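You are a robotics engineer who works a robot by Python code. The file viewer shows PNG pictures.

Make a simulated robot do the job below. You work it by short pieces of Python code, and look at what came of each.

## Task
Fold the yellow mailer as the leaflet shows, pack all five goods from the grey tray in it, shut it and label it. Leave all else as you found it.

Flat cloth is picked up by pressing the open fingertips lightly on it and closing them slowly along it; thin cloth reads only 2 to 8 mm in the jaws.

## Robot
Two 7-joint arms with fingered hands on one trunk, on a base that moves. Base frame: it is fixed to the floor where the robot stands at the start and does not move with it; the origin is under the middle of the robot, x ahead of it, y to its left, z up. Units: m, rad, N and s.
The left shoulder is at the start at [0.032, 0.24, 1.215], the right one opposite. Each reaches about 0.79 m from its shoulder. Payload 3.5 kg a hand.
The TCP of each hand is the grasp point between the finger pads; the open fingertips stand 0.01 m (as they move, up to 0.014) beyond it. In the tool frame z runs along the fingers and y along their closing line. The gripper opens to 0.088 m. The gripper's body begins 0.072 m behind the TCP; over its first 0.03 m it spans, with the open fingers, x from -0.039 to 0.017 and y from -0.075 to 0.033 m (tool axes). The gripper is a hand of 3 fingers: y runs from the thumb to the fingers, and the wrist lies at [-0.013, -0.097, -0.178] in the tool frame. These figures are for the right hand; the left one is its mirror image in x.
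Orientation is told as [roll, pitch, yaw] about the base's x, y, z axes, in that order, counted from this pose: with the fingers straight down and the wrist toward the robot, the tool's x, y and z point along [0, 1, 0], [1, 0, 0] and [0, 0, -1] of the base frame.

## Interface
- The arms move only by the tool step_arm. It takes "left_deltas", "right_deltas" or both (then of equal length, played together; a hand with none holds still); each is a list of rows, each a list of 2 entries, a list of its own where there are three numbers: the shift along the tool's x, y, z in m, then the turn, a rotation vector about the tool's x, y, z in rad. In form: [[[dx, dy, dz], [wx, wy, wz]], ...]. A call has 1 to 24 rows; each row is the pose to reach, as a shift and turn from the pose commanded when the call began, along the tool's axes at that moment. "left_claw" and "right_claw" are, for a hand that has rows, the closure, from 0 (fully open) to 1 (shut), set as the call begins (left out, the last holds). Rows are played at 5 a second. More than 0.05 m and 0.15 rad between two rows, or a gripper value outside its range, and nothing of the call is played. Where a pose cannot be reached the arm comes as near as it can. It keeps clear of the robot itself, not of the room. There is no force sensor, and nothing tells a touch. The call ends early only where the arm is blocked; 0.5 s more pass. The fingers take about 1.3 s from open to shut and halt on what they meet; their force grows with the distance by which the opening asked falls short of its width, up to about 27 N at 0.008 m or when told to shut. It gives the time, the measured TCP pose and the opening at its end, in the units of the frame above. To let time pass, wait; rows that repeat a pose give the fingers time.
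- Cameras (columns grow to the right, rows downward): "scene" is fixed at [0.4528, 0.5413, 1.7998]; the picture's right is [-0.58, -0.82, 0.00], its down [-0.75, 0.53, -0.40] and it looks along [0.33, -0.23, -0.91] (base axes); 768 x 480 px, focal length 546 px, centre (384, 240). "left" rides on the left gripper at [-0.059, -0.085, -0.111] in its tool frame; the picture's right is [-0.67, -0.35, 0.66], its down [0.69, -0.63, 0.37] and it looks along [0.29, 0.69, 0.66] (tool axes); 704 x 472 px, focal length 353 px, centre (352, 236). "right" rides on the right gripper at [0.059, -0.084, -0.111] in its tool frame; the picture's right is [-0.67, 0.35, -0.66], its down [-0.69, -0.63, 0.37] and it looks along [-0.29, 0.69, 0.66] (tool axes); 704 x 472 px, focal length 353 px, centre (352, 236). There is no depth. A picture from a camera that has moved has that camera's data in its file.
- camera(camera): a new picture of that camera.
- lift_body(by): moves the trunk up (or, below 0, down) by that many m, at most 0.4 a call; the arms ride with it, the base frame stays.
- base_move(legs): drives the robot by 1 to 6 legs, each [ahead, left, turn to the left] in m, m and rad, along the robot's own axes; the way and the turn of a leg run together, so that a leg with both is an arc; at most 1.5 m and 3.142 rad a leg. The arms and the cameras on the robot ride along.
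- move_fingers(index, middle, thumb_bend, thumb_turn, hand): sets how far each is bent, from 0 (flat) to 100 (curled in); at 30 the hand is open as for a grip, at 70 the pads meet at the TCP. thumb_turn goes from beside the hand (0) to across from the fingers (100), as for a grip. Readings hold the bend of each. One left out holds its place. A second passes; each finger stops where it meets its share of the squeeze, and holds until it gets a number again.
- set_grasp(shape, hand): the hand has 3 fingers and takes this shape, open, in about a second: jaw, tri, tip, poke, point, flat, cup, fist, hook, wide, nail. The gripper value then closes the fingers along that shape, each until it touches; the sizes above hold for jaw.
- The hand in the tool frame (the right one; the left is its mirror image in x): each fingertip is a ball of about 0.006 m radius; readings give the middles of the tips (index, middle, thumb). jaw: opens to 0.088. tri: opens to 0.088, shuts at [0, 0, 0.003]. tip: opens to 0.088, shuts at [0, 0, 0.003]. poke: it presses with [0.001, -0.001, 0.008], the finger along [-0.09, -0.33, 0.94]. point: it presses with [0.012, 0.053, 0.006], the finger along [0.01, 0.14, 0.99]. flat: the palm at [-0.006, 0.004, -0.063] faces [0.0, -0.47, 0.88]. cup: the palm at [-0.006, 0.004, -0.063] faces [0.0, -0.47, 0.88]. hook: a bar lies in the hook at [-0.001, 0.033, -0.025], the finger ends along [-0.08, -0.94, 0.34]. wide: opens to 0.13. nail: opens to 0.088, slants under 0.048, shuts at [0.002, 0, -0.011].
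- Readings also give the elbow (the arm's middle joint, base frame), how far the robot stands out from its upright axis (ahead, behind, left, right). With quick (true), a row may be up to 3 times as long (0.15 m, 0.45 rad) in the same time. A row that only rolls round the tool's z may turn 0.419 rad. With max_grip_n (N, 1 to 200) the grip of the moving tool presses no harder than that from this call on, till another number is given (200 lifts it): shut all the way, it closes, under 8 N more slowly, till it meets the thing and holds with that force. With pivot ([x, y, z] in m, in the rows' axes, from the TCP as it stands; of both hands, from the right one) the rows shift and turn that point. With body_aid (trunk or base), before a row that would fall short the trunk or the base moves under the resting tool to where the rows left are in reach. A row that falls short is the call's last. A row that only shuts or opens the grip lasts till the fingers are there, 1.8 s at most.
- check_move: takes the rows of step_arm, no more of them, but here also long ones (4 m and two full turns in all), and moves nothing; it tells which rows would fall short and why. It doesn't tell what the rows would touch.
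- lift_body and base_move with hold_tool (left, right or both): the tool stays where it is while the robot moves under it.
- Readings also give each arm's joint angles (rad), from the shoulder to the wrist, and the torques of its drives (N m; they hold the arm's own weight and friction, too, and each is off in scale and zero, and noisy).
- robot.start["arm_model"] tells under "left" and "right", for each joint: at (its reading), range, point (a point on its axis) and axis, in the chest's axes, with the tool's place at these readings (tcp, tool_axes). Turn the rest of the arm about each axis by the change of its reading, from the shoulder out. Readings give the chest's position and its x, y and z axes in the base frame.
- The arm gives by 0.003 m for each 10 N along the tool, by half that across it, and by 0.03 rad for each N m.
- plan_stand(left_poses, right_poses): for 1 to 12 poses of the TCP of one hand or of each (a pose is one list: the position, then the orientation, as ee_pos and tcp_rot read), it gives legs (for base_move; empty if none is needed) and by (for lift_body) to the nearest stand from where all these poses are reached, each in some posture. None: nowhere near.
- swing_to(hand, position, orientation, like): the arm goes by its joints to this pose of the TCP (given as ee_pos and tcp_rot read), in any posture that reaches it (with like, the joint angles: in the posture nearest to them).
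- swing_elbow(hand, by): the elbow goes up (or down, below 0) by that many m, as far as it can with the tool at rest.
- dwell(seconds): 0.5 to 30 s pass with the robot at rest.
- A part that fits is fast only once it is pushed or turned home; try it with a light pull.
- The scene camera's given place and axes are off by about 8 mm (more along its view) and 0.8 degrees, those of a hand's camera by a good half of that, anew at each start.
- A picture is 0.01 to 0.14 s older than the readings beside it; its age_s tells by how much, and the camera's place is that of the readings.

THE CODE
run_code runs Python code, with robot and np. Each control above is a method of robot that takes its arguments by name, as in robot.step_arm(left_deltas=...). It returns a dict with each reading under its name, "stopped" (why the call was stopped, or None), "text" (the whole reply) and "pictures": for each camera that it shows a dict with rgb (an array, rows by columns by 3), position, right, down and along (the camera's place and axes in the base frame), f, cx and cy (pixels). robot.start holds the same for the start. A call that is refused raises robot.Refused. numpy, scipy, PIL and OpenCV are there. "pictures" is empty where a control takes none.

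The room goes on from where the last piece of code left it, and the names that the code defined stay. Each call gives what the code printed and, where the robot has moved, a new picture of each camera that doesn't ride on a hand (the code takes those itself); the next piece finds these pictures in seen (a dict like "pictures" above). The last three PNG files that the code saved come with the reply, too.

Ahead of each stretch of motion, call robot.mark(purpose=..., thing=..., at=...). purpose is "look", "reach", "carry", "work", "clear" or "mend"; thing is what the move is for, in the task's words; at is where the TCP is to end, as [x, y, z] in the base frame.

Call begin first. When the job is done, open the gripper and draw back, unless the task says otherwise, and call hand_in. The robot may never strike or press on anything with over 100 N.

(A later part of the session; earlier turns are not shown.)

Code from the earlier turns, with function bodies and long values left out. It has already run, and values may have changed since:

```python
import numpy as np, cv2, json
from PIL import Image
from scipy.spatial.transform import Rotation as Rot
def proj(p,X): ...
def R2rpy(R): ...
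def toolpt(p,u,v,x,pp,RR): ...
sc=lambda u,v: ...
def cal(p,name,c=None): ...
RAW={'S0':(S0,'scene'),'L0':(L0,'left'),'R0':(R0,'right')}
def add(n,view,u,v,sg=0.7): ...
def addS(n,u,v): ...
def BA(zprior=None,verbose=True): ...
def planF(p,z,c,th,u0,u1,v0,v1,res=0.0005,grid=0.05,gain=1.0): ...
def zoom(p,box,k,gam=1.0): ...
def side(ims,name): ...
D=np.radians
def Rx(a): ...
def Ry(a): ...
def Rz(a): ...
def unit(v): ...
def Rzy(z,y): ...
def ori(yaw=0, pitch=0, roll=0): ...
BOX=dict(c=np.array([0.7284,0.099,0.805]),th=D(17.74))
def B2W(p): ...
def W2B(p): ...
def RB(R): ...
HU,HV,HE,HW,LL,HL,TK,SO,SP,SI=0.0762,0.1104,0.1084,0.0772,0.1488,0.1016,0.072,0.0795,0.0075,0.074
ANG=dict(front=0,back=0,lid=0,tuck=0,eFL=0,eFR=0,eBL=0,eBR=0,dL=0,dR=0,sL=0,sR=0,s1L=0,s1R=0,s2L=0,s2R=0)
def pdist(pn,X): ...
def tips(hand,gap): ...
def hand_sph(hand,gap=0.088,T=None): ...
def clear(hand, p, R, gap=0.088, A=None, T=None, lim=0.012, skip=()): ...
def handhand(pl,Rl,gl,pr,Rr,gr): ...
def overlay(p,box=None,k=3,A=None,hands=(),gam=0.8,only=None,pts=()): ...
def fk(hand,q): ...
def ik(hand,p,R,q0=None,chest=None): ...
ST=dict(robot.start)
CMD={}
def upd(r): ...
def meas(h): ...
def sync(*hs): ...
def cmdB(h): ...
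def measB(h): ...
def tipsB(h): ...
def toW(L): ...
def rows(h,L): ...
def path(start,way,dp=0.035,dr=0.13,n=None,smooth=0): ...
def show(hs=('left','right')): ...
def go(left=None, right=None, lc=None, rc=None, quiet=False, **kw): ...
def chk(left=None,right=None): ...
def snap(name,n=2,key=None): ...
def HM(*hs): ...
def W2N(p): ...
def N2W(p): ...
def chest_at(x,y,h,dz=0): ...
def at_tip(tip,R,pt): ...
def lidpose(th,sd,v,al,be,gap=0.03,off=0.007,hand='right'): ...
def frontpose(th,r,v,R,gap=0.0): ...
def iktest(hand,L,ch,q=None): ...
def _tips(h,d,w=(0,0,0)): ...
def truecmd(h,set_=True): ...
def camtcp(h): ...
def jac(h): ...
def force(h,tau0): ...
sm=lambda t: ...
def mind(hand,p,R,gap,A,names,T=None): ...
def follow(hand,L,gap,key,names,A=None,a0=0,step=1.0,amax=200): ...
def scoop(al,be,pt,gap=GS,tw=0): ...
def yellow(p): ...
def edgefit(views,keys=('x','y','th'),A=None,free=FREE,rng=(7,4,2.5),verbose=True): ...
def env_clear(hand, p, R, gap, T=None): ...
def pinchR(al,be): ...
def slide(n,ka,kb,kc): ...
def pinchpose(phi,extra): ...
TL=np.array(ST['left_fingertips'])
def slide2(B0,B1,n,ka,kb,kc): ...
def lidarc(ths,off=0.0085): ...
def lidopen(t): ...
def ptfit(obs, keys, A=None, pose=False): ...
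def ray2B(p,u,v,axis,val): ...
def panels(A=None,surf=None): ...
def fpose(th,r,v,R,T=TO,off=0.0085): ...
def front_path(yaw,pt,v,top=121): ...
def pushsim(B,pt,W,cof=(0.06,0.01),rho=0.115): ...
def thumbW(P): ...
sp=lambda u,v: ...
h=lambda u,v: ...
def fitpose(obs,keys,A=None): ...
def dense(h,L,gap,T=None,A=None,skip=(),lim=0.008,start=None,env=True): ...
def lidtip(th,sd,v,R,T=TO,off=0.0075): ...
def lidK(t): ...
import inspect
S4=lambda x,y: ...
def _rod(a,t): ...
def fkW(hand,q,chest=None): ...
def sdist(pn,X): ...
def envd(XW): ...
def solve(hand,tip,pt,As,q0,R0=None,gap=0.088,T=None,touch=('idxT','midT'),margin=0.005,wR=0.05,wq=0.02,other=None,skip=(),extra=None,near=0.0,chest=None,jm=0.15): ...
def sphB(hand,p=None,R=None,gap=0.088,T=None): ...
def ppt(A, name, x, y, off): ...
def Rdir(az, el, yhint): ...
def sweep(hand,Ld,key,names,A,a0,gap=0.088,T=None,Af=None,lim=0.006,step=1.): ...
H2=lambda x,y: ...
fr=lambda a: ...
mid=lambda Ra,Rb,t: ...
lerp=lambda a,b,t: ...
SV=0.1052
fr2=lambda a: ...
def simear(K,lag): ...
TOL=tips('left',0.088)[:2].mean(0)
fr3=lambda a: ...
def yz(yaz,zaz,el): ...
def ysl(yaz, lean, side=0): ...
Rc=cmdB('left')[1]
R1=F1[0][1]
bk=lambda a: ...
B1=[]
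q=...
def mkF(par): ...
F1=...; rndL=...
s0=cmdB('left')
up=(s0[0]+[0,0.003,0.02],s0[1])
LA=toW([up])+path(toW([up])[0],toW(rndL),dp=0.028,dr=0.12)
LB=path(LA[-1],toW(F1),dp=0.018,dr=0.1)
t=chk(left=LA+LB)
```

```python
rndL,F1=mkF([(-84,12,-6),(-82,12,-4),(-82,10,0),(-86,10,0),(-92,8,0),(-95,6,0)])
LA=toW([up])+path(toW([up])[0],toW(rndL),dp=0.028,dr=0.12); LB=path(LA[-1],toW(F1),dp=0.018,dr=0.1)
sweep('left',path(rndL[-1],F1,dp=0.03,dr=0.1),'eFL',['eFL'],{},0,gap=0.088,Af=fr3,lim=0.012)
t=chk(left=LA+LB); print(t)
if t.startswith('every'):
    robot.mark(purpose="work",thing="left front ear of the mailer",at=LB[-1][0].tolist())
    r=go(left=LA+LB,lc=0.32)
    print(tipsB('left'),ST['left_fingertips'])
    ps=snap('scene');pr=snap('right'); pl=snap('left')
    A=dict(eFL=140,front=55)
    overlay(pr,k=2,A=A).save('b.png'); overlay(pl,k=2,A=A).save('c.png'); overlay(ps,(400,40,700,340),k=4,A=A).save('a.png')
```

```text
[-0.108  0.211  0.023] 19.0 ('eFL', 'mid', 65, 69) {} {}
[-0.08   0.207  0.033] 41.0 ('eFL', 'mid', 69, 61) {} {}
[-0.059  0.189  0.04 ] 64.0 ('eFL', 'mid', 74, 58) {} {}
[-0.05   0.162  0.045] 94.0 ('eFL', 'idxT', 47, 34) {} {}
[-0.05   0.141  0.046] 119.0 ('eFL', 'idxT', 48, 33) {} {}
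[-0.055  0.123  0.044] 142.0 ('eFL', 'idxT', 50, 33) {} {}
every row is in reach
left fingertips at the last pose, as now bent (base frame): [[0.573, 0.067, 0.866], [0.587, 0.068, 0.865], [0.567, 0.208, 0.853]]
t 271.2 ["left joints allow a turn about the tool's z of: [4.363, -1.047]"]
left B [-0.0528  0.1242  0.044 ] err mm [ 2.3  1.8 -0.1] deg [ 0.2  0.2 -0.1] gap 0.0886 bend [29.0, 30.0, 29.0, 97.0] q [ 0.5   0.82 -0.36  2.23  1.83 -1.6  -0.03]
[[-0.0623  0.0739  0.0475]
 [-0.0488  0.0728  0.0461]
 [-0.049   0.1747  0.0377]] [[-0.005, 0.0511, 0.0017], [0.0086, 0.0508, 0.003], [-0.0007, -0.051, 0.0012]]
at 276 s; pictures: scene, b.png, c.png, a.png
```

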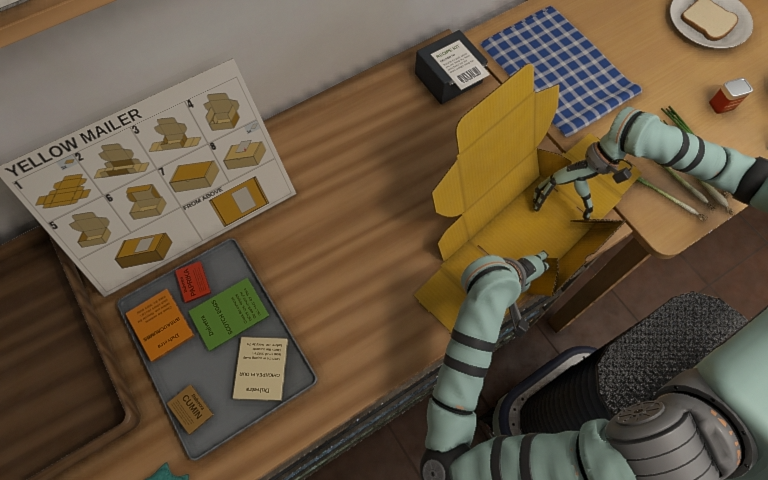

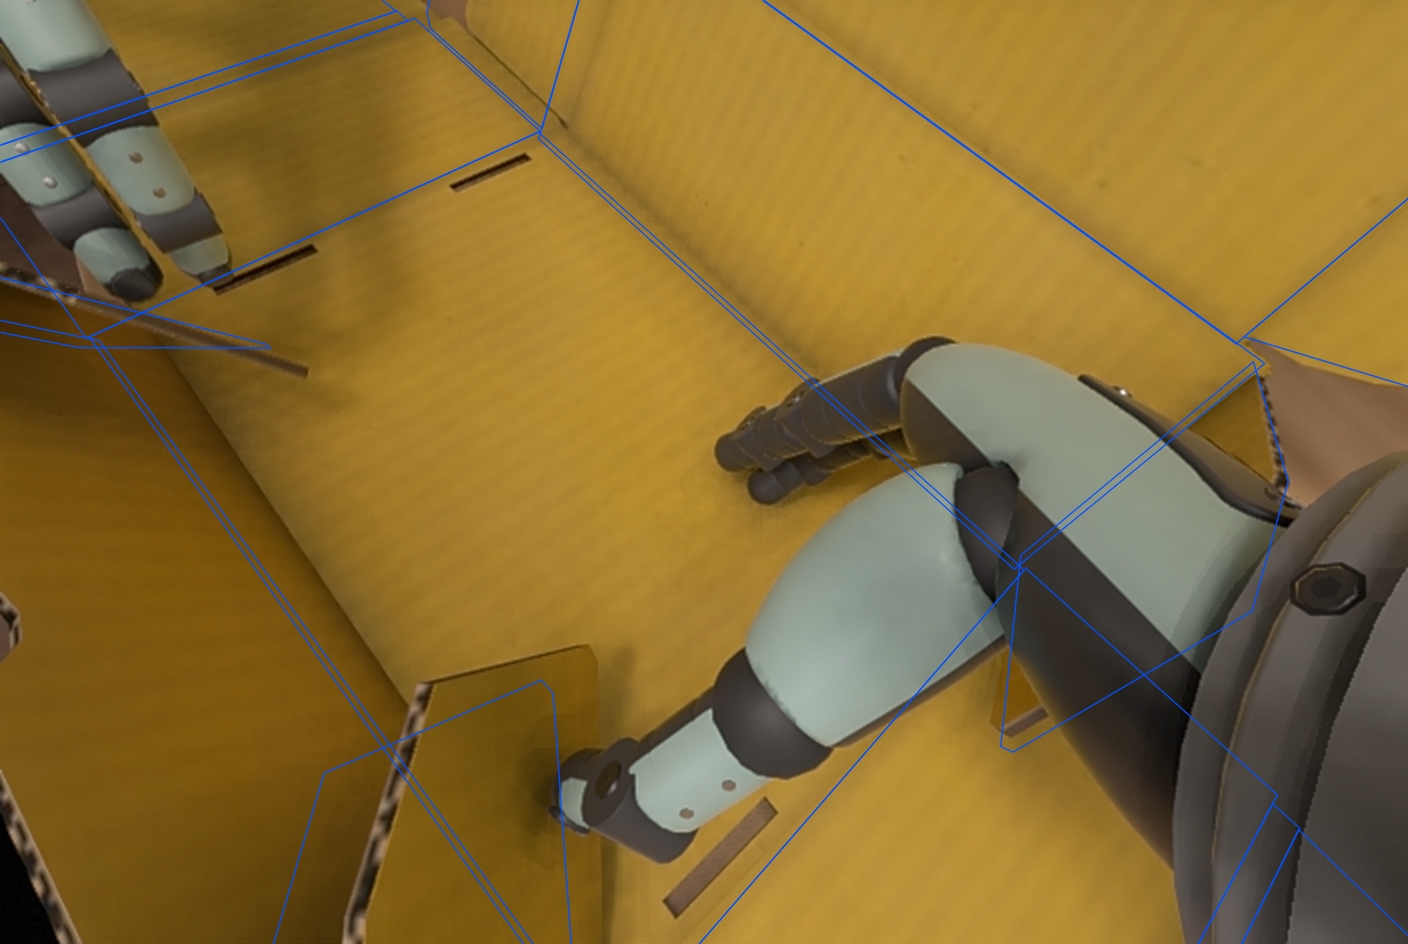

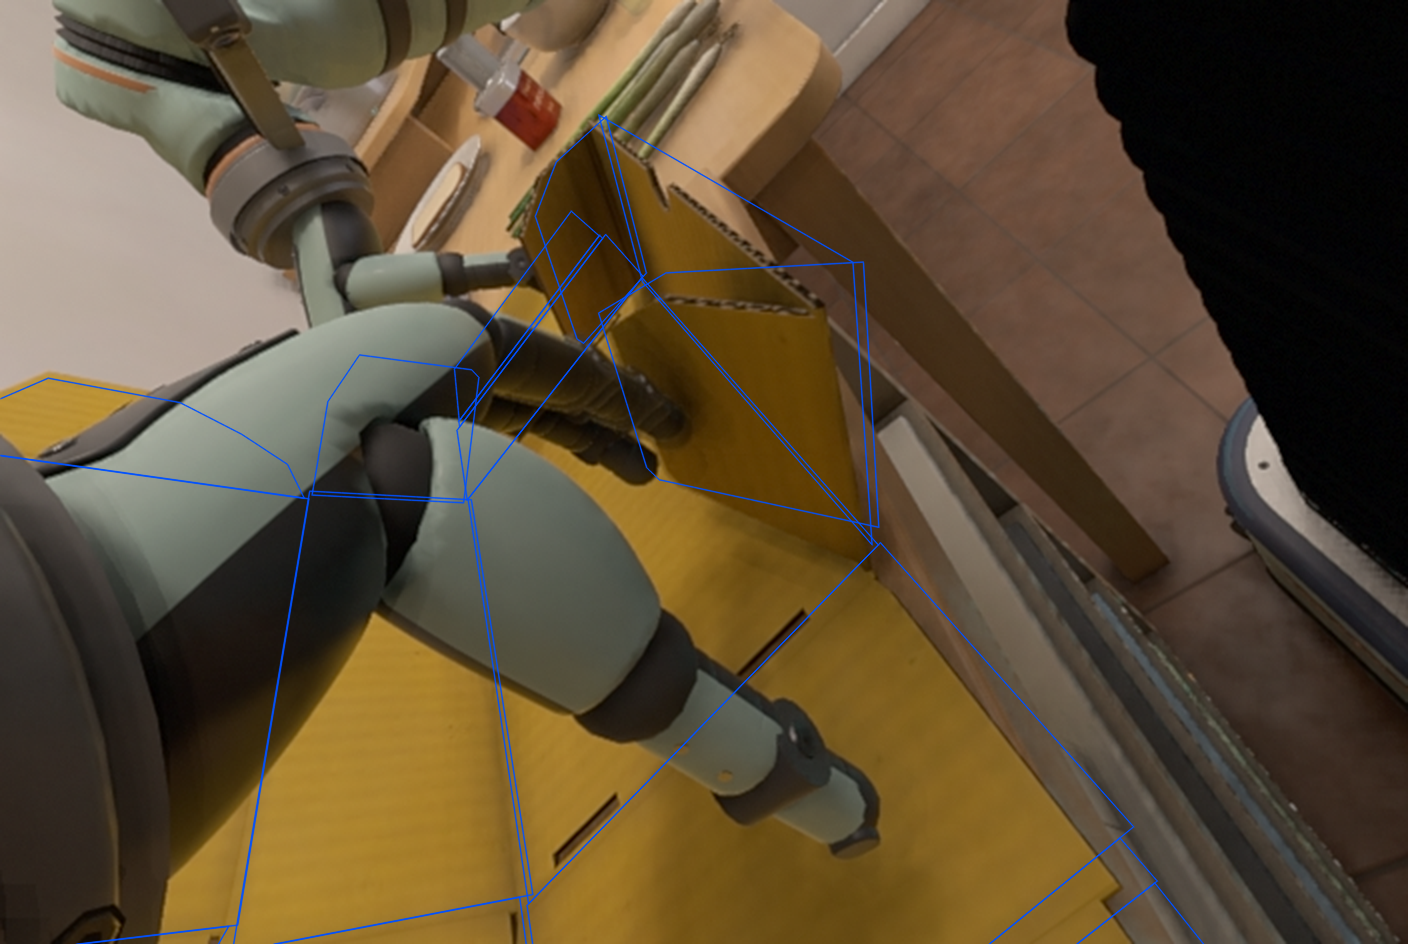

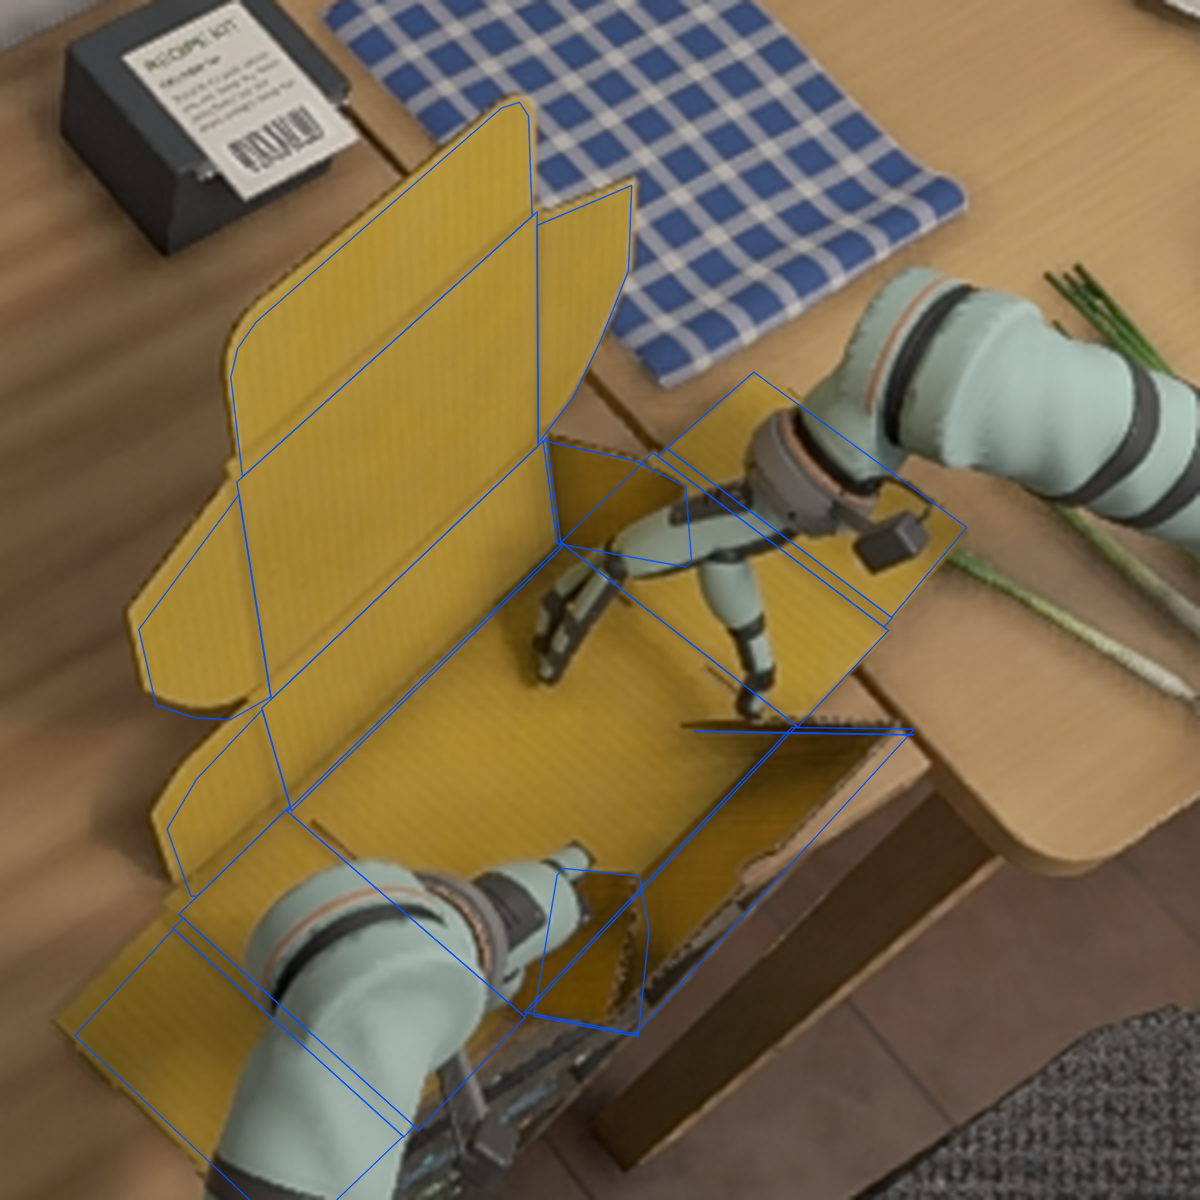

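```python
obs=[(ps,'base',(.026,-SV),S4(631,602)),(ps,'base',(-.026,-SV),S4(708,667)),(ps,'base',(.054,SV),S4(312,821)),
(ps,'s2R',(SI,.070),S4(754,372)),(ps,'s2L',(SI,.070),S4(57,1020)),
(pr,'base',(.054,SV),H2(527,156)),(pr,'base',(.026,SV),H2(453,188)),(pr,'base',(-.026,SV),H2(315,248)),(pr,'base',(-.054,SV),H2(216,292)),(pr,'base',(-.026,-SV),H2(771,805)),(pr,'base',(-.054,-SV),H2(670,911)),
(pl,'base',(-.054,SV),H2(805,613)),(pl,'base',(.026,SV),H2(616,799)),(pl,'base',(.054,SV),H2(556,862)),(pl,'sL',(SO,-.077),H2(1119,886)),
(ps,'eBL',(.0725,.060),S4(152,820)),(ps,'dL',(.068,.117),S4(128,613)),(ps,'dR',(.068,.117),S4(636,179)),(ps,'eFR',(.0725,.008),S4(682,725)),(pr,'eFR',(.0725,.060),H2(422,685)),(pl,'front',(HW,HE),H2(820,305)),(pr,'eFL',(.0725,.008),H2(307,374))]
ANG.update(eFL=143,front=60)
fitpose(obs,['back','lid','eFL','eFR','front'])
print('eFL max',ANG['eFL']); 
A0=dict(eFL=78,front=62)
B1=[]
for e,x,y,az,el,ya in [(8,0.055,0.040,-106,34,-18),(40,0.055,0.037,-100,42,-22),(70,0.055,0.032,-98,50,-35),(100,0.055,0.030,-92,60,-48),(123,0.055,0.029,-88,68,-56),(138,0.055,0.029,-84,73,-60)]:
    A=dict(A0,eBL=e,**bk(e)); B1.append(at_tip(TOL,Rdir(az,el,[np.cos(D(ya)),np.sin(D(ya)),0]),ppt(A,'eBL',x,y,0.006)))
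R1=B1[0][1]; Rc=cmdB('left')[1]
rndB=[at_tip(TOL,mid(Rc,R1,0.12),[-0.035,0.10,0.05]),at_tip(TOL,mid(Rc,R1,0.3),[-0.01,0.145,0.055]),at_tip(TOL,mid(Rc,R1,0.6),[0.045,0.192,0.052]),at_tip(TOL,mid(Rc,R1,0.9),[0.105,0.202,0.045]),at_tip(TOL,R1,[0.128,0.185,0.04]),at_tip(TOL,R1,[0.126,0.164,0.038])]
print(dense('left',toW(rndB[1:]),0.088,start=toW(rndB)[0],lim=0.014,A=A0))
sweep('left',path(rndB[-1],B1,dp=0.014,dr=0.08),'eBL',['eBL'],A0,0,gap=0.088,Af=bk,lim=0.012)
LA=path(CMD['left'],toW(rndB),dp=0.03,dr=0.13); LB=path(LA[-1],toW(B1),dp=0.018,dr=0.11); print(len(LA),len(LB),chk(left=LA+LB))
print(handhand(*B1[-1],0.088,*measB('right'),0.088))
```

```text
{'back': 66.6, 'lid': 5.4, 'eFL': 149.5, 'eFR': 137.8, 'front': 60.2, 'du': 6.6, 'dv': 1.0, 'dth': -1.3} res [-2.4  0.6 -1.9  0.1  0.7  0.  -0.  -0.3 -0.1 -1.1 -3.7 -0.5 -1.9 -1.  -5.5  1.  -2.9 -0.2 -0.5  2.5  1.8  0.3 -3.7  2.2 -2.6  1.4 -1.7 -0.8 -4.9
 -0.8  1.  -1.9  0.3 -0.  -0.5  0.7 -1.7 -1.5 -0.7  1.  -4.5  2.9 -2.6 -0.3]
bench frame [0.1111 0.1692 0.0018] 10.686033213329488
eFL max 149.5
[(0, {'eFL': ('idx', -6)}), (2, {'eBL': ('idxT', 10)}), (3, {'eBL': ('idxT', 11)})]
[0.065 0.179 0.04 ] 0 None {} {}
[0.051 0.179 0.039] 9.0 ('eBL', 'idx', 69, 60) {} {}
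[0.038 0.178 0.039] 19.0 ('eBL', 'idx', 69, 56) {} {}
[0.025 0.173 0.04 ] 32.0 ('eBL', 'idxT', 50, 43) {} {}
[0.012 0.169 0.042] 47.0 ('eBL', 'idxT', 53, 41) {} {}
[0.007 0.164 0.04 ] 57.0 ('eBL', 'idxT', 53, 39) {} {}
[0.002 0.16  0.039] 66.0 ('eBL', 'idxT', 54, 37) {} {}
[-0.002  0.155  0.038] 75.0 ('eBL', 'idxT', 57, 35) {} {}
[-0.003  0.151  0.037] 82.0 ('eBL', 'idxT', 57, 34) {} {}
[-0.001  0.146  0.037] 89.0 ('eBL', 'idxT', 58, 33) {} {}
[-0.     0.142  0.036] 95.0 ('eBL', 'idxT', 59, 32) {} {}
[0.001 0.138 0.036] 101.0 ('eBL', 'idxT', 60, 31) {'sL': ('thuT', 12)} {}
[0.004 0.133 0.036] 108.0 ('eBL', 'idxT', 61, 30) {'sL': ('thuT', 11)} {}
[0.008 0.128 0.035] 115.0 ('eBL', 'idxT', 61, 29) {'sL': ('thuT', 11)} {}
[0.013 0.123 0.035] 121.0 ('eBL', 'idxT', 62, 28) {'sL': ('thuT', 11)} {}
[0.019 0.118 0.035] 130.0 ('eBL', 'midT', 48, 31) {} {}
[0.026 0.113 0.034] 141.0 ('eBL', 'midT', 48, 31) {} {}
13 13 every row is in reach
left fingertips at the last pose, as now bent (base frame): [[0.686, 0.107, 0.845], [0.704, 0.108, 0.846], [0.633, 0.179, 0.823]]
('idxT', 'idxT', 98)
at 278 s; pictures: scene
```

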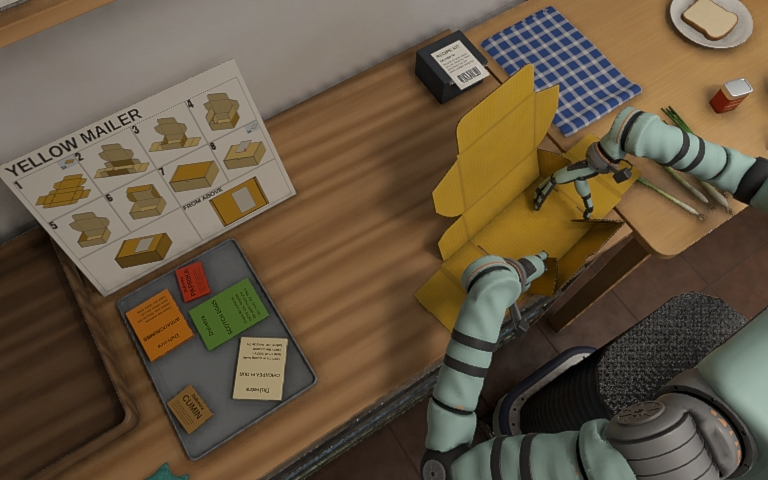

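```python
robot.mark(purpose="work",thing="left back ear of the mailer",at=LB[-1][0].tolist())
r=go(left=LA+LB)
print(tipsB('left'),ST['left_fingertips'])
ps=snap('scene');pr=snap('right'); pl=snap('left')
ANG.update(eFL=80,front=64)
A=dict(eBL=140,back=60)
overlay(pr,k=2,A=A).save('b.png'); overlay(pl,k=2,A=A).save('c.png'); overlay(ps,(400,40,700,340),k=4,A=A).save('a.png')
```

```text
t 285.4 ["left joints allow a turn about the tool's z of: [4.363, -1.92]"]
left B [0.0278 0.114  0.0331] err mm [ 1.1  1.5 -1. ] deg [ 0.2  0.2 -0.1] gap 0.0874 bend [31.0, 30.0, 29.0, 97.0] q [ 0.46  0.83 -0.37  2.09  1.41 -1.15  0.25]
[[0.0472 0.0705 0.0431]
 [0.0609 0.0762 0.0419]
 [0.0012 0.1551 0.0187]] [[-0.0061, 0.0482, 0.0035], [0.0086, 0.0502, 0.0034], [-0.0007, -0.051, 0.0012]]
at 290 s; pictures: scene, b.png, c.png, a.png
```

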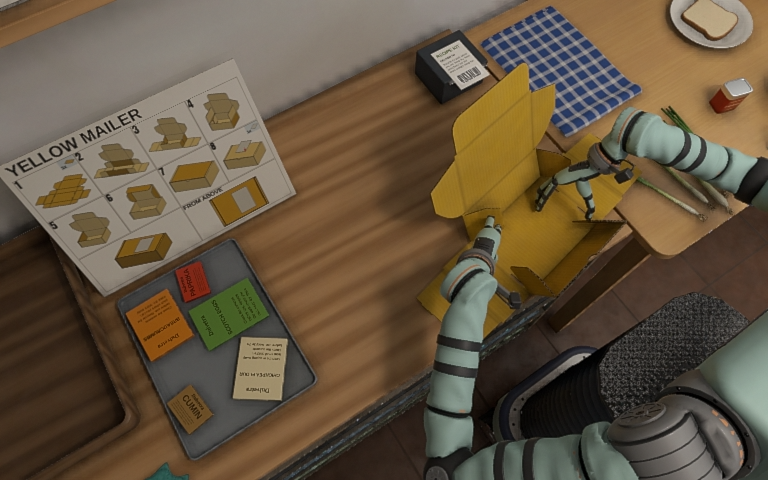

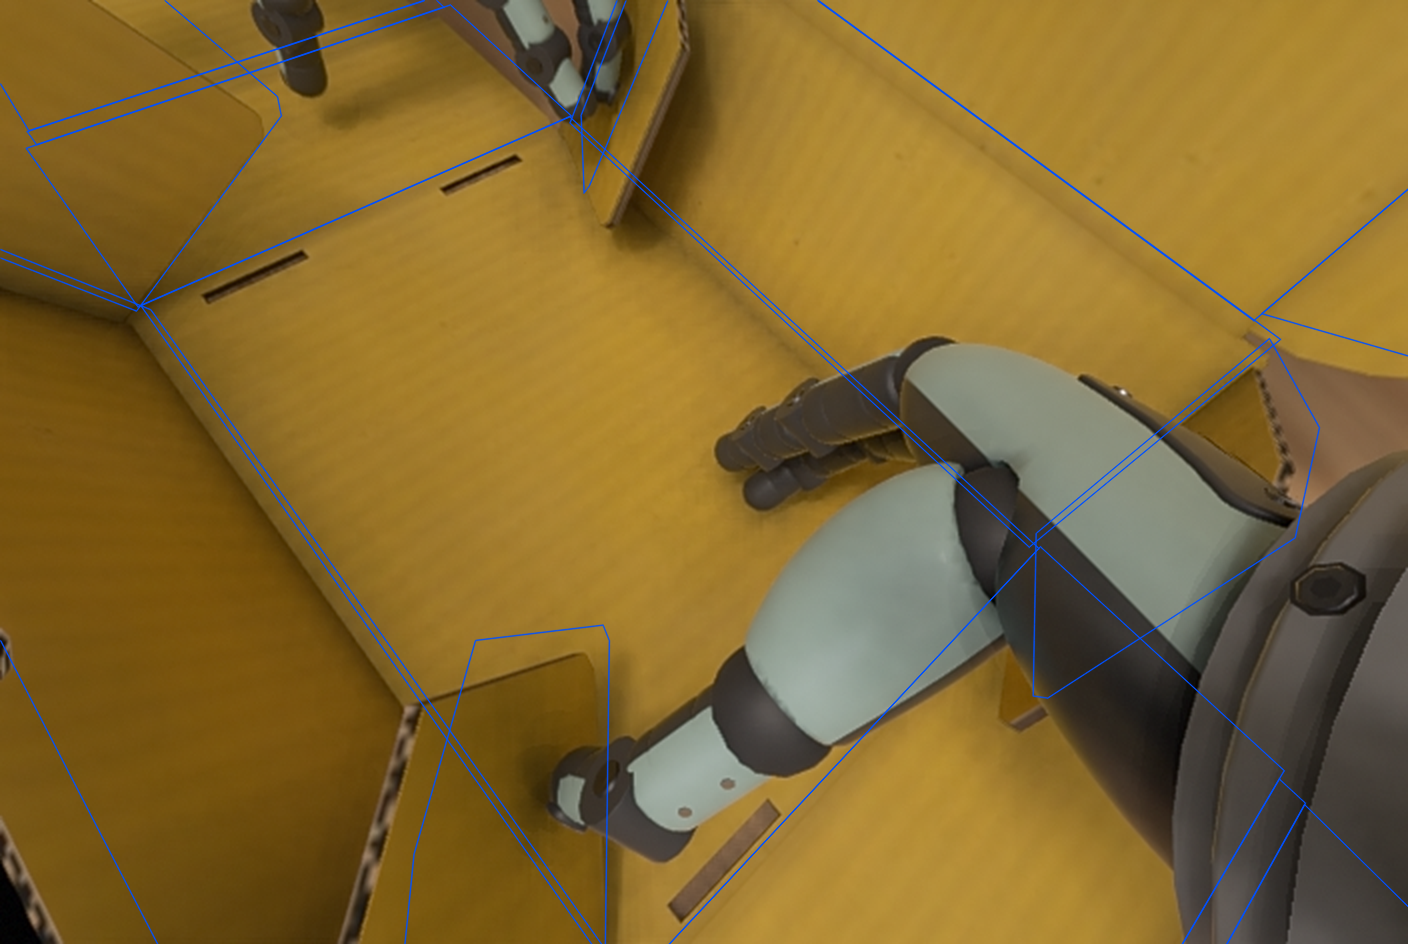

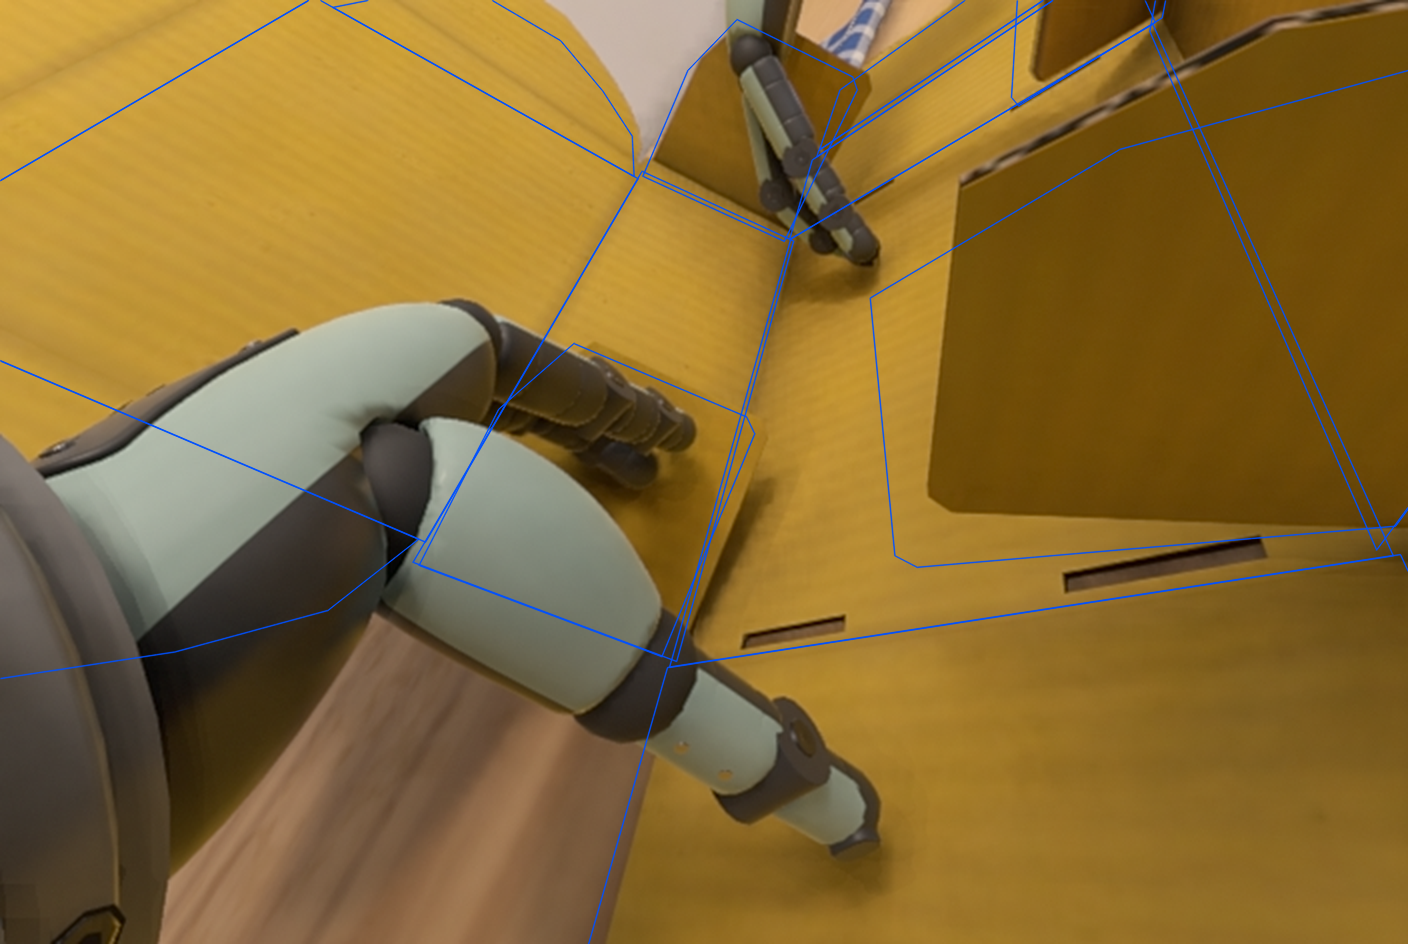

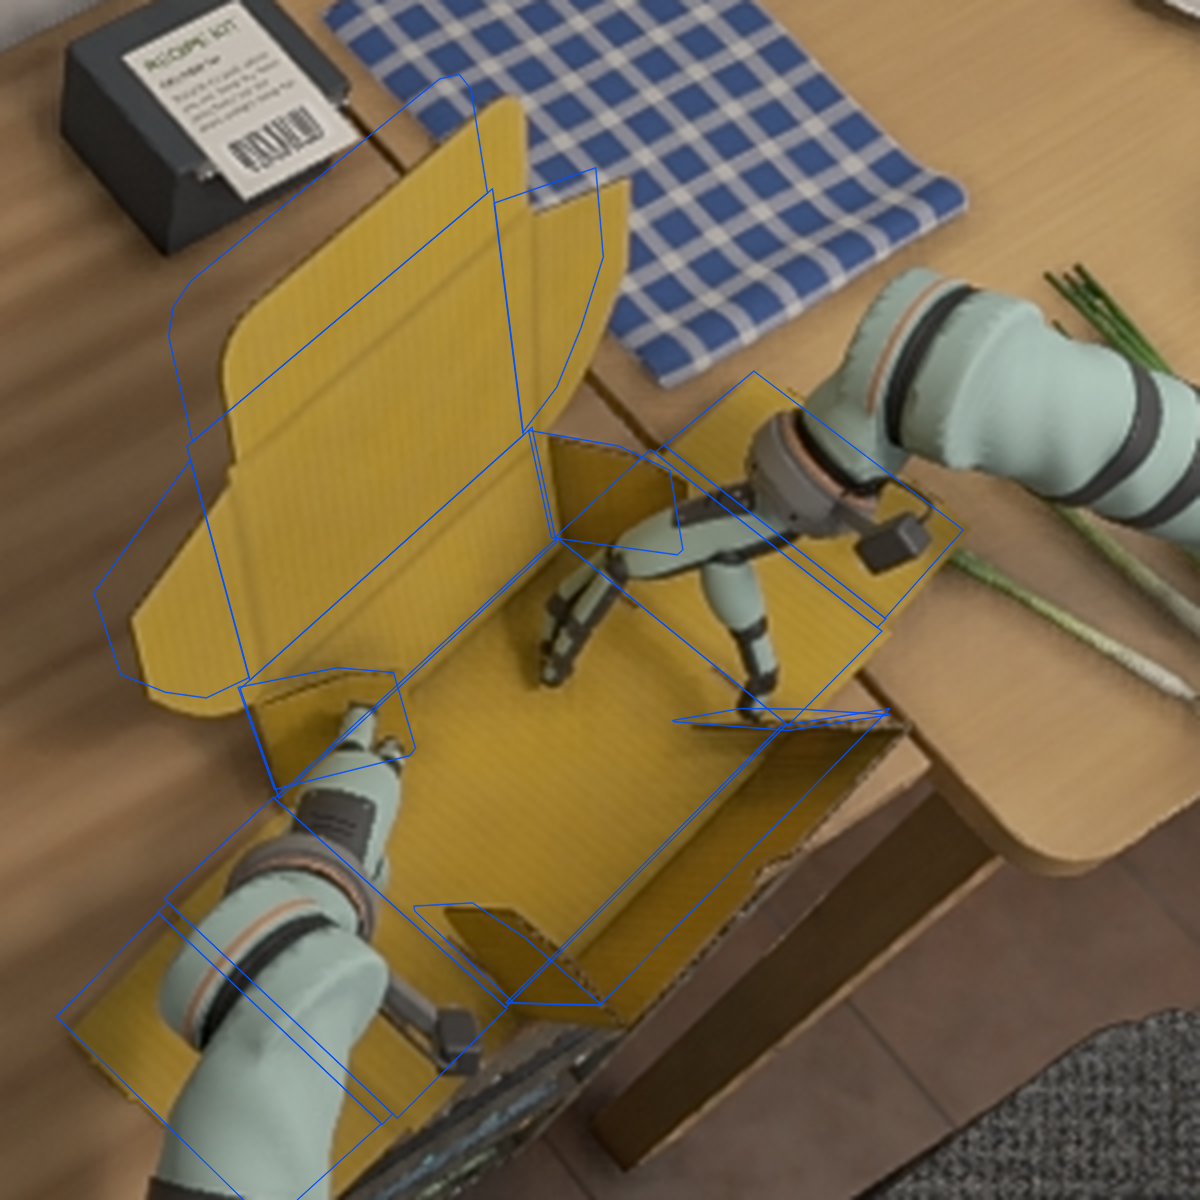

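```python
obs=[(ps,'base',(.026,-SV),S4(636,605)),(ps,'s2R',(SI,.070),S4(756,371)),(ps,'s2L',(SI,.070),S4(68,1033)),(ps,'sR',(SO,-.077),S4(892,633)),
(pr,'base',(.054,SV),H2(519,158)),(pr,'base',(.026,SV),H2(443,191)),(pr,'base',(-.026,SV),H2(305,254)),(pr,'base',(-.054,SV),H2(205,299)),(pr,'base',(-.026,-SV),H2(773,807)),(pr,'base',(-.054,-SV),H2(674,914)),
(pl,'base',(-.054,SV),H2(1263,547)),(pl,'base',(-.026,SV),H2(1064,583)),(pl,'base',(.026,SV),H2(845,623)),(pl,'base',(.054,SV),H2(743,641)),
(ps,'dL',(.068,.117),S4(132,623)),(ps,'dR',(.068,.117),S4(629,179)),(ps,'eFR',(.0725,.008),S4(692,728)),(pr,'eFR',(.0725,.060),H2(410,705)),(pl,'eFL',(.0725,.060),H2(961,183)),(pl,'eFL',(.0725,.008),H2(929,495)),(pr,'eBL',(.0725,.060),H2(688,45)),(pr,'eBL',(.069,.004),H2(607,227)),(ps,'front',(HW,HE),S4(628,1025))]
ANG.update(eBL=143)
fitpose(obs,['back','lid','eFL','eFR','eBL','front'])
print(BOX, np.degrees(BOX['th']))
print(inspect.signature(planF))
# rectified map of the side table at z=0.79 in the box frame (from an earlier, unobstructed scene picture is not needed: use the present one)
def rect(p,u0,u1,v0,v1,w,res=0.0004):
    us=np.arange(u1,u0,-res); vs=np.arange(v1,v0,-res); U,V=np.meshgrid(us,vs,indexing='ij'); X=B2W(np.stack([U.ravel(),V.ravel(),np.full(U.size,w)],1)); uv=proj(p,X).reshape(U.shape+(2,)).astype(np.float32)
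    im=cv2.remap(np.clip(255*(np.asarray(p['rgb'],np.float32)/255)**0.8,0,255).astype(np.uint8),uv[...,0]-.5,uv[...,1]-.5,cv2.INTER_CUBIC)
    for u in np.arange(np.ceil(u0/.05)*.05,u1,.05): y=int((u1-u)/res); cv2.line(im,(0,y),(im.shape[1],y),(255,255,255),1); cv2.putText(im,'u%.2f'%u,(2,y-3),0,.5,(255,255,255),1)
    for v in np.arange(np.ceil(v0/.05)*.05,v1,.05): x=int((v1-v)/res); cv2.line(im,(x,0),(x,im.shape[0]),(255,255,255),1); cv2.putText(im,'v%.2f'%v,(x+2,14),0,.5,(255,255,255),1)
    return Image.fromarray(im)
rect(ps,-0.25,0.2,-0.55,-0.1,-0.015).save('a.png')
print(list(RAW.keys()))
```

```text
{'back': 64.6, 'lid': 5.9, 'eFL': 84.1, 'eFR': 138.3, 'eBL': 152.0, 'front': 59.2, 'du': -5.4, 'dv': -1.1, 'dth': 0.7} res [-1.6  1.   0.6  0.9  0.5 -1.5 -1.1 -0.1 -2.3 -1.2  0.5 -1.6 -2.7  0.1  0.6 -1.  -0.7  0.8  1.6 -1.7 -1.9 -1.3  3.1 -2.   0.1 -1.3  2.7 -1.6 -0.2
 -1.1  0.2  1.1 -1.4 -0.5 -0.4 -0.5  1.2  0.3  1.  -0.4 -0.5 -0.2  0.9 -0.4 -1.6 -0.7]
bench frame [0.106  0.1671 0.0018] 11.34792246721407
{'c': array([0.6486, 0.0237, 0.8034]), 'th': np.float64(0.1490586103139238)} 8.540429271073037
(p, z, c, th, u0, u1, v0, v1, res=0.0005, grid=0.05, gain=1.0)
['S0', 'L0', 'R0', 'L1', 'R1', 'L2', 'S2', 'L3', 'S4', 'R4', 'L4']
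at 290 s; pictures: a.png
```

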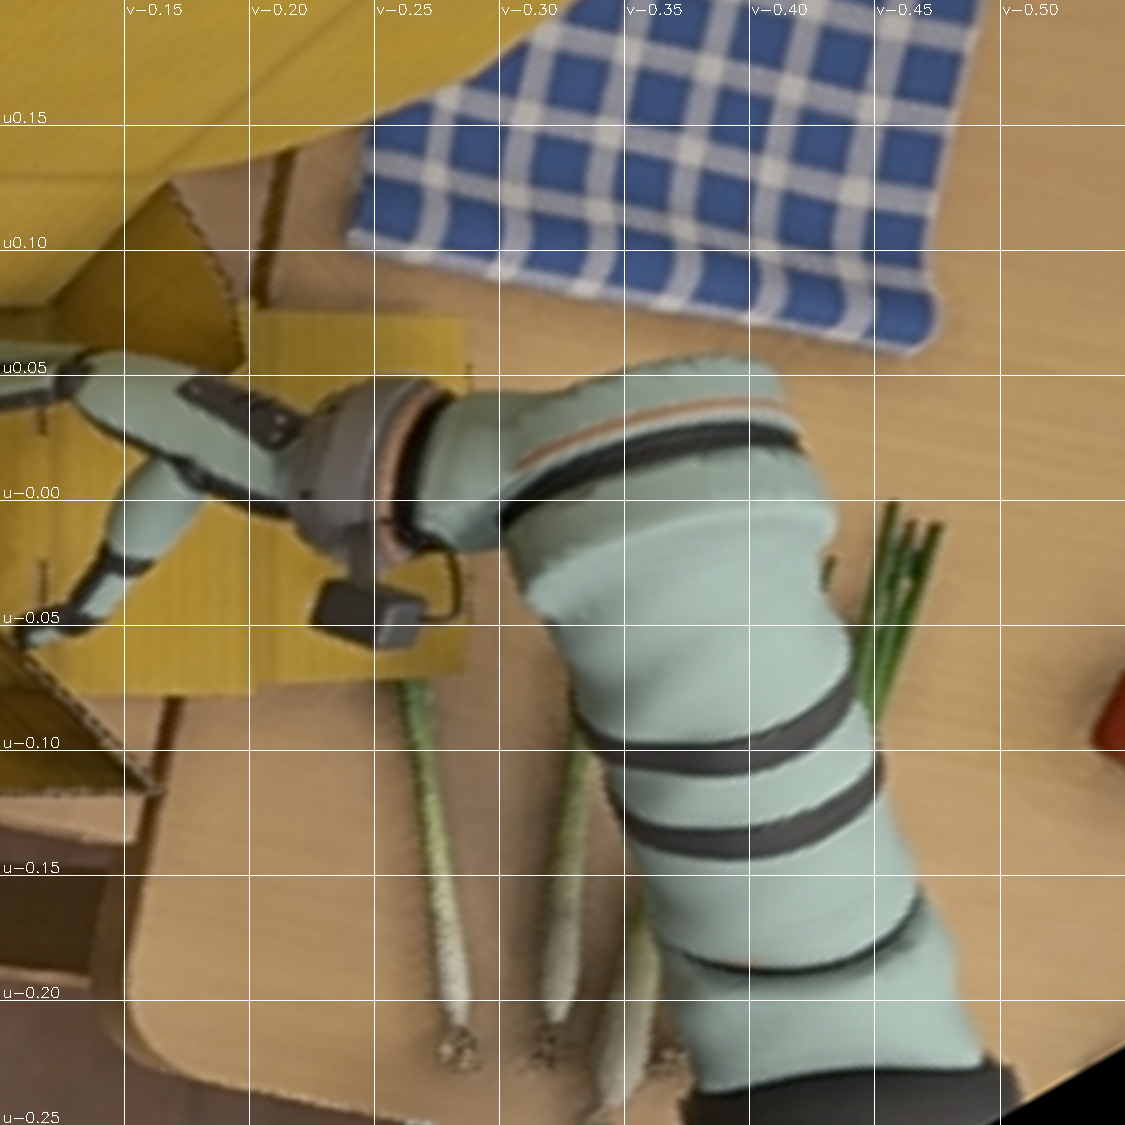

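```python
p0=cal(*RAW['S0'])
rect(p0,-0.25,0.2,-0.55,-0.1,-0.015).save('a.png')
```

```text
at 290 s; pictures: a.png
```

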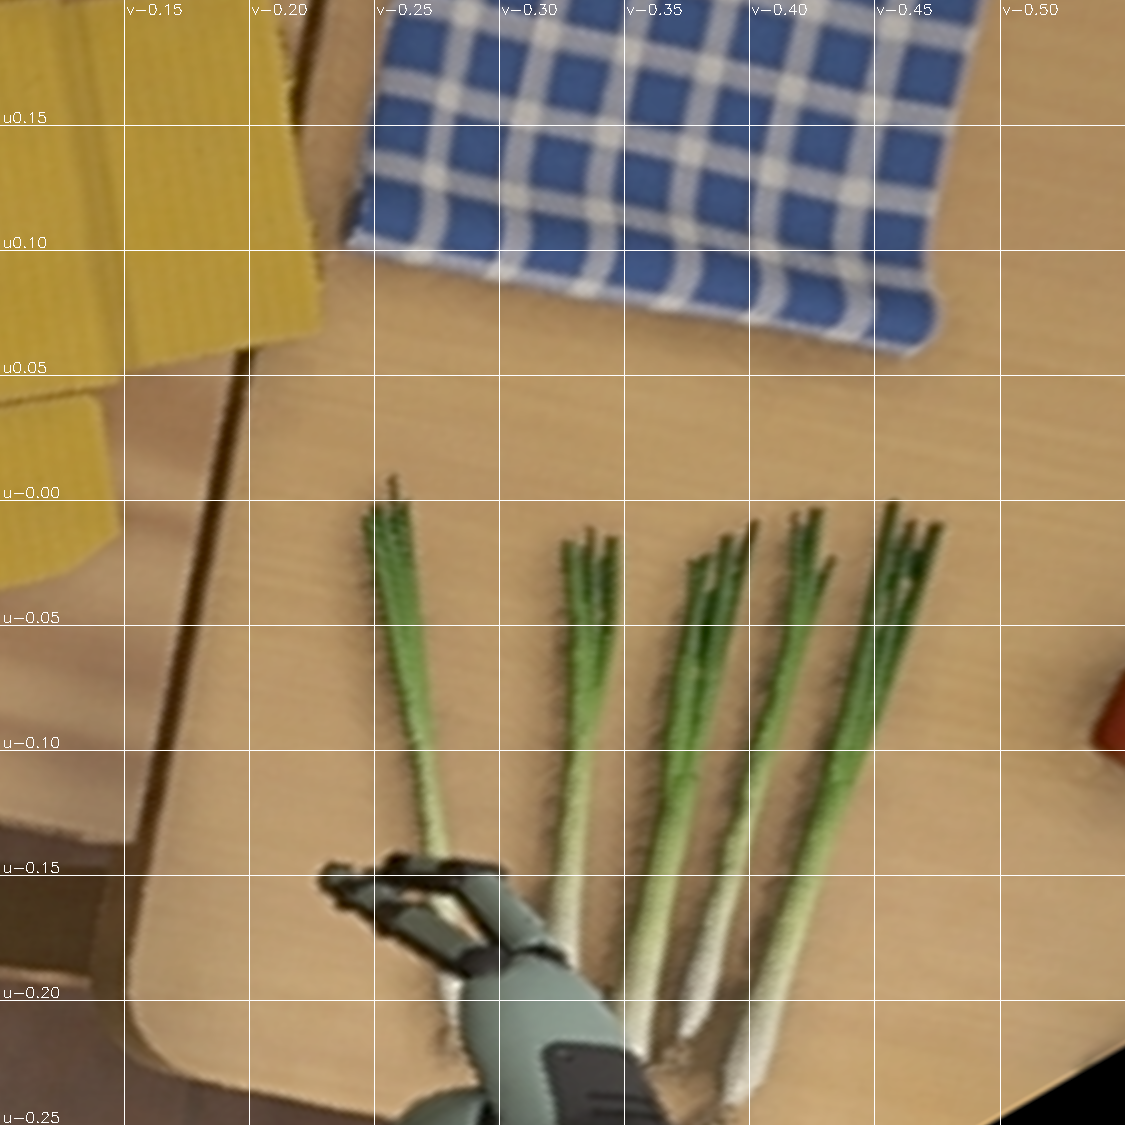

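```python
truecmd('left'); truecmd('right')
ANG.update(eBL=84,eFR=77,front=66)
RH=Rdir(-90,13,[1,0,0]); TLm=TL[:2].mean(0)
print(np.round(RH,2))
hovL=(np.array([0.0,0.094,0.104]),RH)
print('hover tips',np.round(hovL[0]+TL@RH.T,3), clear('left',*hovL,T=TL,lim=0.02), ik('left',B2W(hovL[0]),RB(RH))[:2])
Rc=cmdB('left')[1]
wl=[at_tip(TOL,mid(Rc,RH,0.08),[0.038,0.10,0.052]),at_tip(TOL,mid(Rc,RH,0.25),[0.03,0.14,0.072]),at_tip(TOL,mid(Rc,RH,0.55),[0.04,0.152,0.108]),(np.array([0.0,0.125,0.112]),mid(Rc,RH,0.9)),hovL]
for g in (0.088,0.13): print(dense('left',toW(wl),g,lim=0.012))
TF=np.array([-0.002,0.089,-0.018]); RS=ysl(76,12); hovR=at_tip(TF,RS,[0.04,-0.292,0.066]); s0=cmdB('right')
wr=[(s0[0]+[0.002,-0.006,0.018],s0[1]),(s0[0]+[0.010,-0.030,0.062],mid(s0[1],RS,0.1)),(s0[0]+[0.012,-0.065,0.092],mid(s0[1],RS,0.25)),(np.array([0.008,-0.22,0.095]),mid(s0[1],RS,0.65)),hovR]
print(dense('right',toW(wr),0.088,lim=0.012))
LL_=path(CMD['left'],toW(wl),dp=0.03,dr=0.13); LR_=path(CMD['right'],toW(wr),dp=0.032,dr=0.13)
print(len(LL_),len(LR_)); print(chk(left=LL_,right=LR_))
```

```text
left cmd fix mm [ 0.4  1.2 -0.4] deg [0.15 0.03 0.03]
right cmd fix mm [ 0.5  0.2 -0.3] deg [-0.05  0.   -0.01]
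[[-0.    1.    0.  ]
 [ 0.22  0.   -0.97]
 [-0.97  0.   -0.22]]
hover tips [[ 0.07   0.103  0.112]
 [ 0.069  0.105  0.097]
 [-0.07   0.107  0.107]] {'eFL': ('thu', 18), 'eBL': ('mid', 8)} (array([ 0.0279,  0.2852, -0.0545,  2.2913,  1.2107, -0.9724,  1.139 ]), 1.2100539671482806e-05)
[(0, {'eBL': ('mid', -7)}), (1, {'eBL': ('mid', -6)}), (4, {'eBL': ('mid', 7)})]
[(0, {'eBL': ('mid', -1)}), (1, {'eBL': ('midT', -6)}), (4, {'eBL': ('mid', 9)})]
[(0, {'base': ('midT', -3), 'bench': ('midT', -1)}), (1, {'eFR': ('thuT', 7)}), (2, {'eFR': ('thuT', 8)}), (3, {'eBR': ('midT', 10)})]
12 13
every row is in reach
left fingertips at the last pose, as now bent (base frame): [[0.682, 0.119, 0.912], [0.684, 0.123, 0.898], [0.584, 0.108, 0.907]]
right fingertips at the last pose, as now bent (base frame): [[0.721, -0.293, 0.842], [0.735, -0.294, 0.841], [0.716, -0.387, 0.824]]
at 299 s; pictures: scene
```

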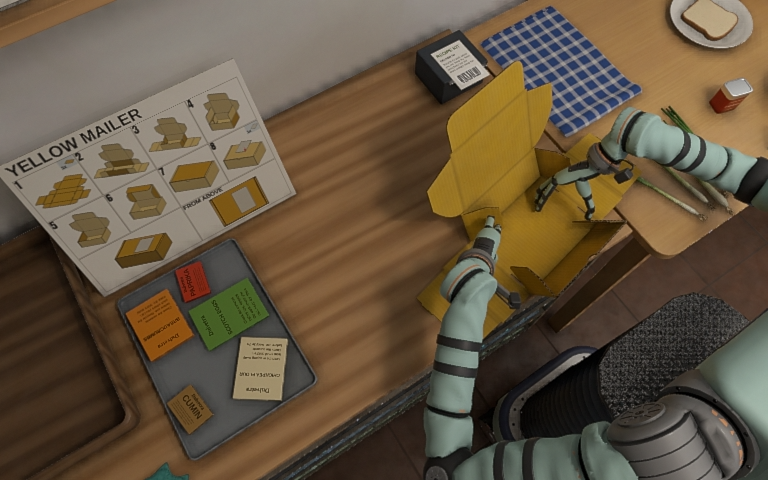

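```python
def RHr(roll,el=13): return Rdir(-90,el,[np.cos(D(roll)),0,np.sin(D(roll))])
hovL=(np.array([0.0,0.094,0.106]),RHr(5)); wl[-1]=hovL
LL_=path(CMD['left'],toW(wl),dp=0.03,dr=0.13); LR2=[CMD['right']]*3+LR_
t=chk(left=LL_,right=LR2); print(t)
if t.startswith('every'):
    robot.mark(purpose="reach",thing="left ears and right side wall of the mailer",at=LR2[-1][0].tolist())
    r=go(left=LL_,right=LR2,lc=0.0)
    r=upd(robot.move_fingers(index=0,middle=0,thumb_bend=0,thumb_turn=0,hand='right')); print(r['stopped'],ST['right_fingertips'],ST['right_bend'])
    print(tipsB('left'),tipsB('right'))
    ps=snap('scene');pr=snap('right'); pl=snap('left')
    overlay(pr,k=2).save('b.png'); overlay(pl,k=2).save('c.png'); overlay(ps,(400,40,700,340),k=4).save('a.png')
```

```text
every row is in reach
left fingertips at the last pose, as now bent (base frame): [[0.682, 0.118, 0.918], [0.685, 0.122, 0.904], [0.584, 0.109, 0.905]]
right fingertips at the last pose, as now bent (base frame): [[0.721, -0.293, 0.842], [0.735, -0.294, 0.841], [0.716, -0.387, 0.823]]
t 306.0 ["left joints allow a turn about the tool's z of: [0.175, -1.222]", "right joints allow a turn about the tool's z of: [4.189, -0.698]"]
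left B [0.0017 0.0906 0.1063] err mm [ 2.2 -3.1  0.3] deg [ 0.1  0.3 -0.1] gap 0.1293 bend [13.0, 15.0, 0.0, 100.0] q [ 0.04  0.47 -0.15  2.28  1.15 -0.72  1.11]
right B [ 0.0193 -0.3714  0.0298] err mm [ 1.2  1.2 -0.1] deg [0.3 0.  0.1] gap 0.0804 bend [31.0, 30.0, 35.0, 97.0] q [ 0.75  0.74  0.1   1.11  2.31 -2.26 -0.64]
None [[0.0096, 0.0743, -0.0133], [-0.0088, 0.0882, -0.0143], [0.0399, -0.0642, -0.0137]] [6.0, 2.0, 6.0, 68.0]
[[ 0.0702  0.0996  0.119 ]
 [ 0.0735  0.1025  0.1059]
 [-0.0673  0.104   0.104 ]] [[ 0.0269 -0.3013  0.0584]
 [ 0.0479 -0.2928  0.0623]
 [-0.0351 -0.4255  0.0294]]
at 308 s; pictures: scene, b.png, c.png, a.png
```

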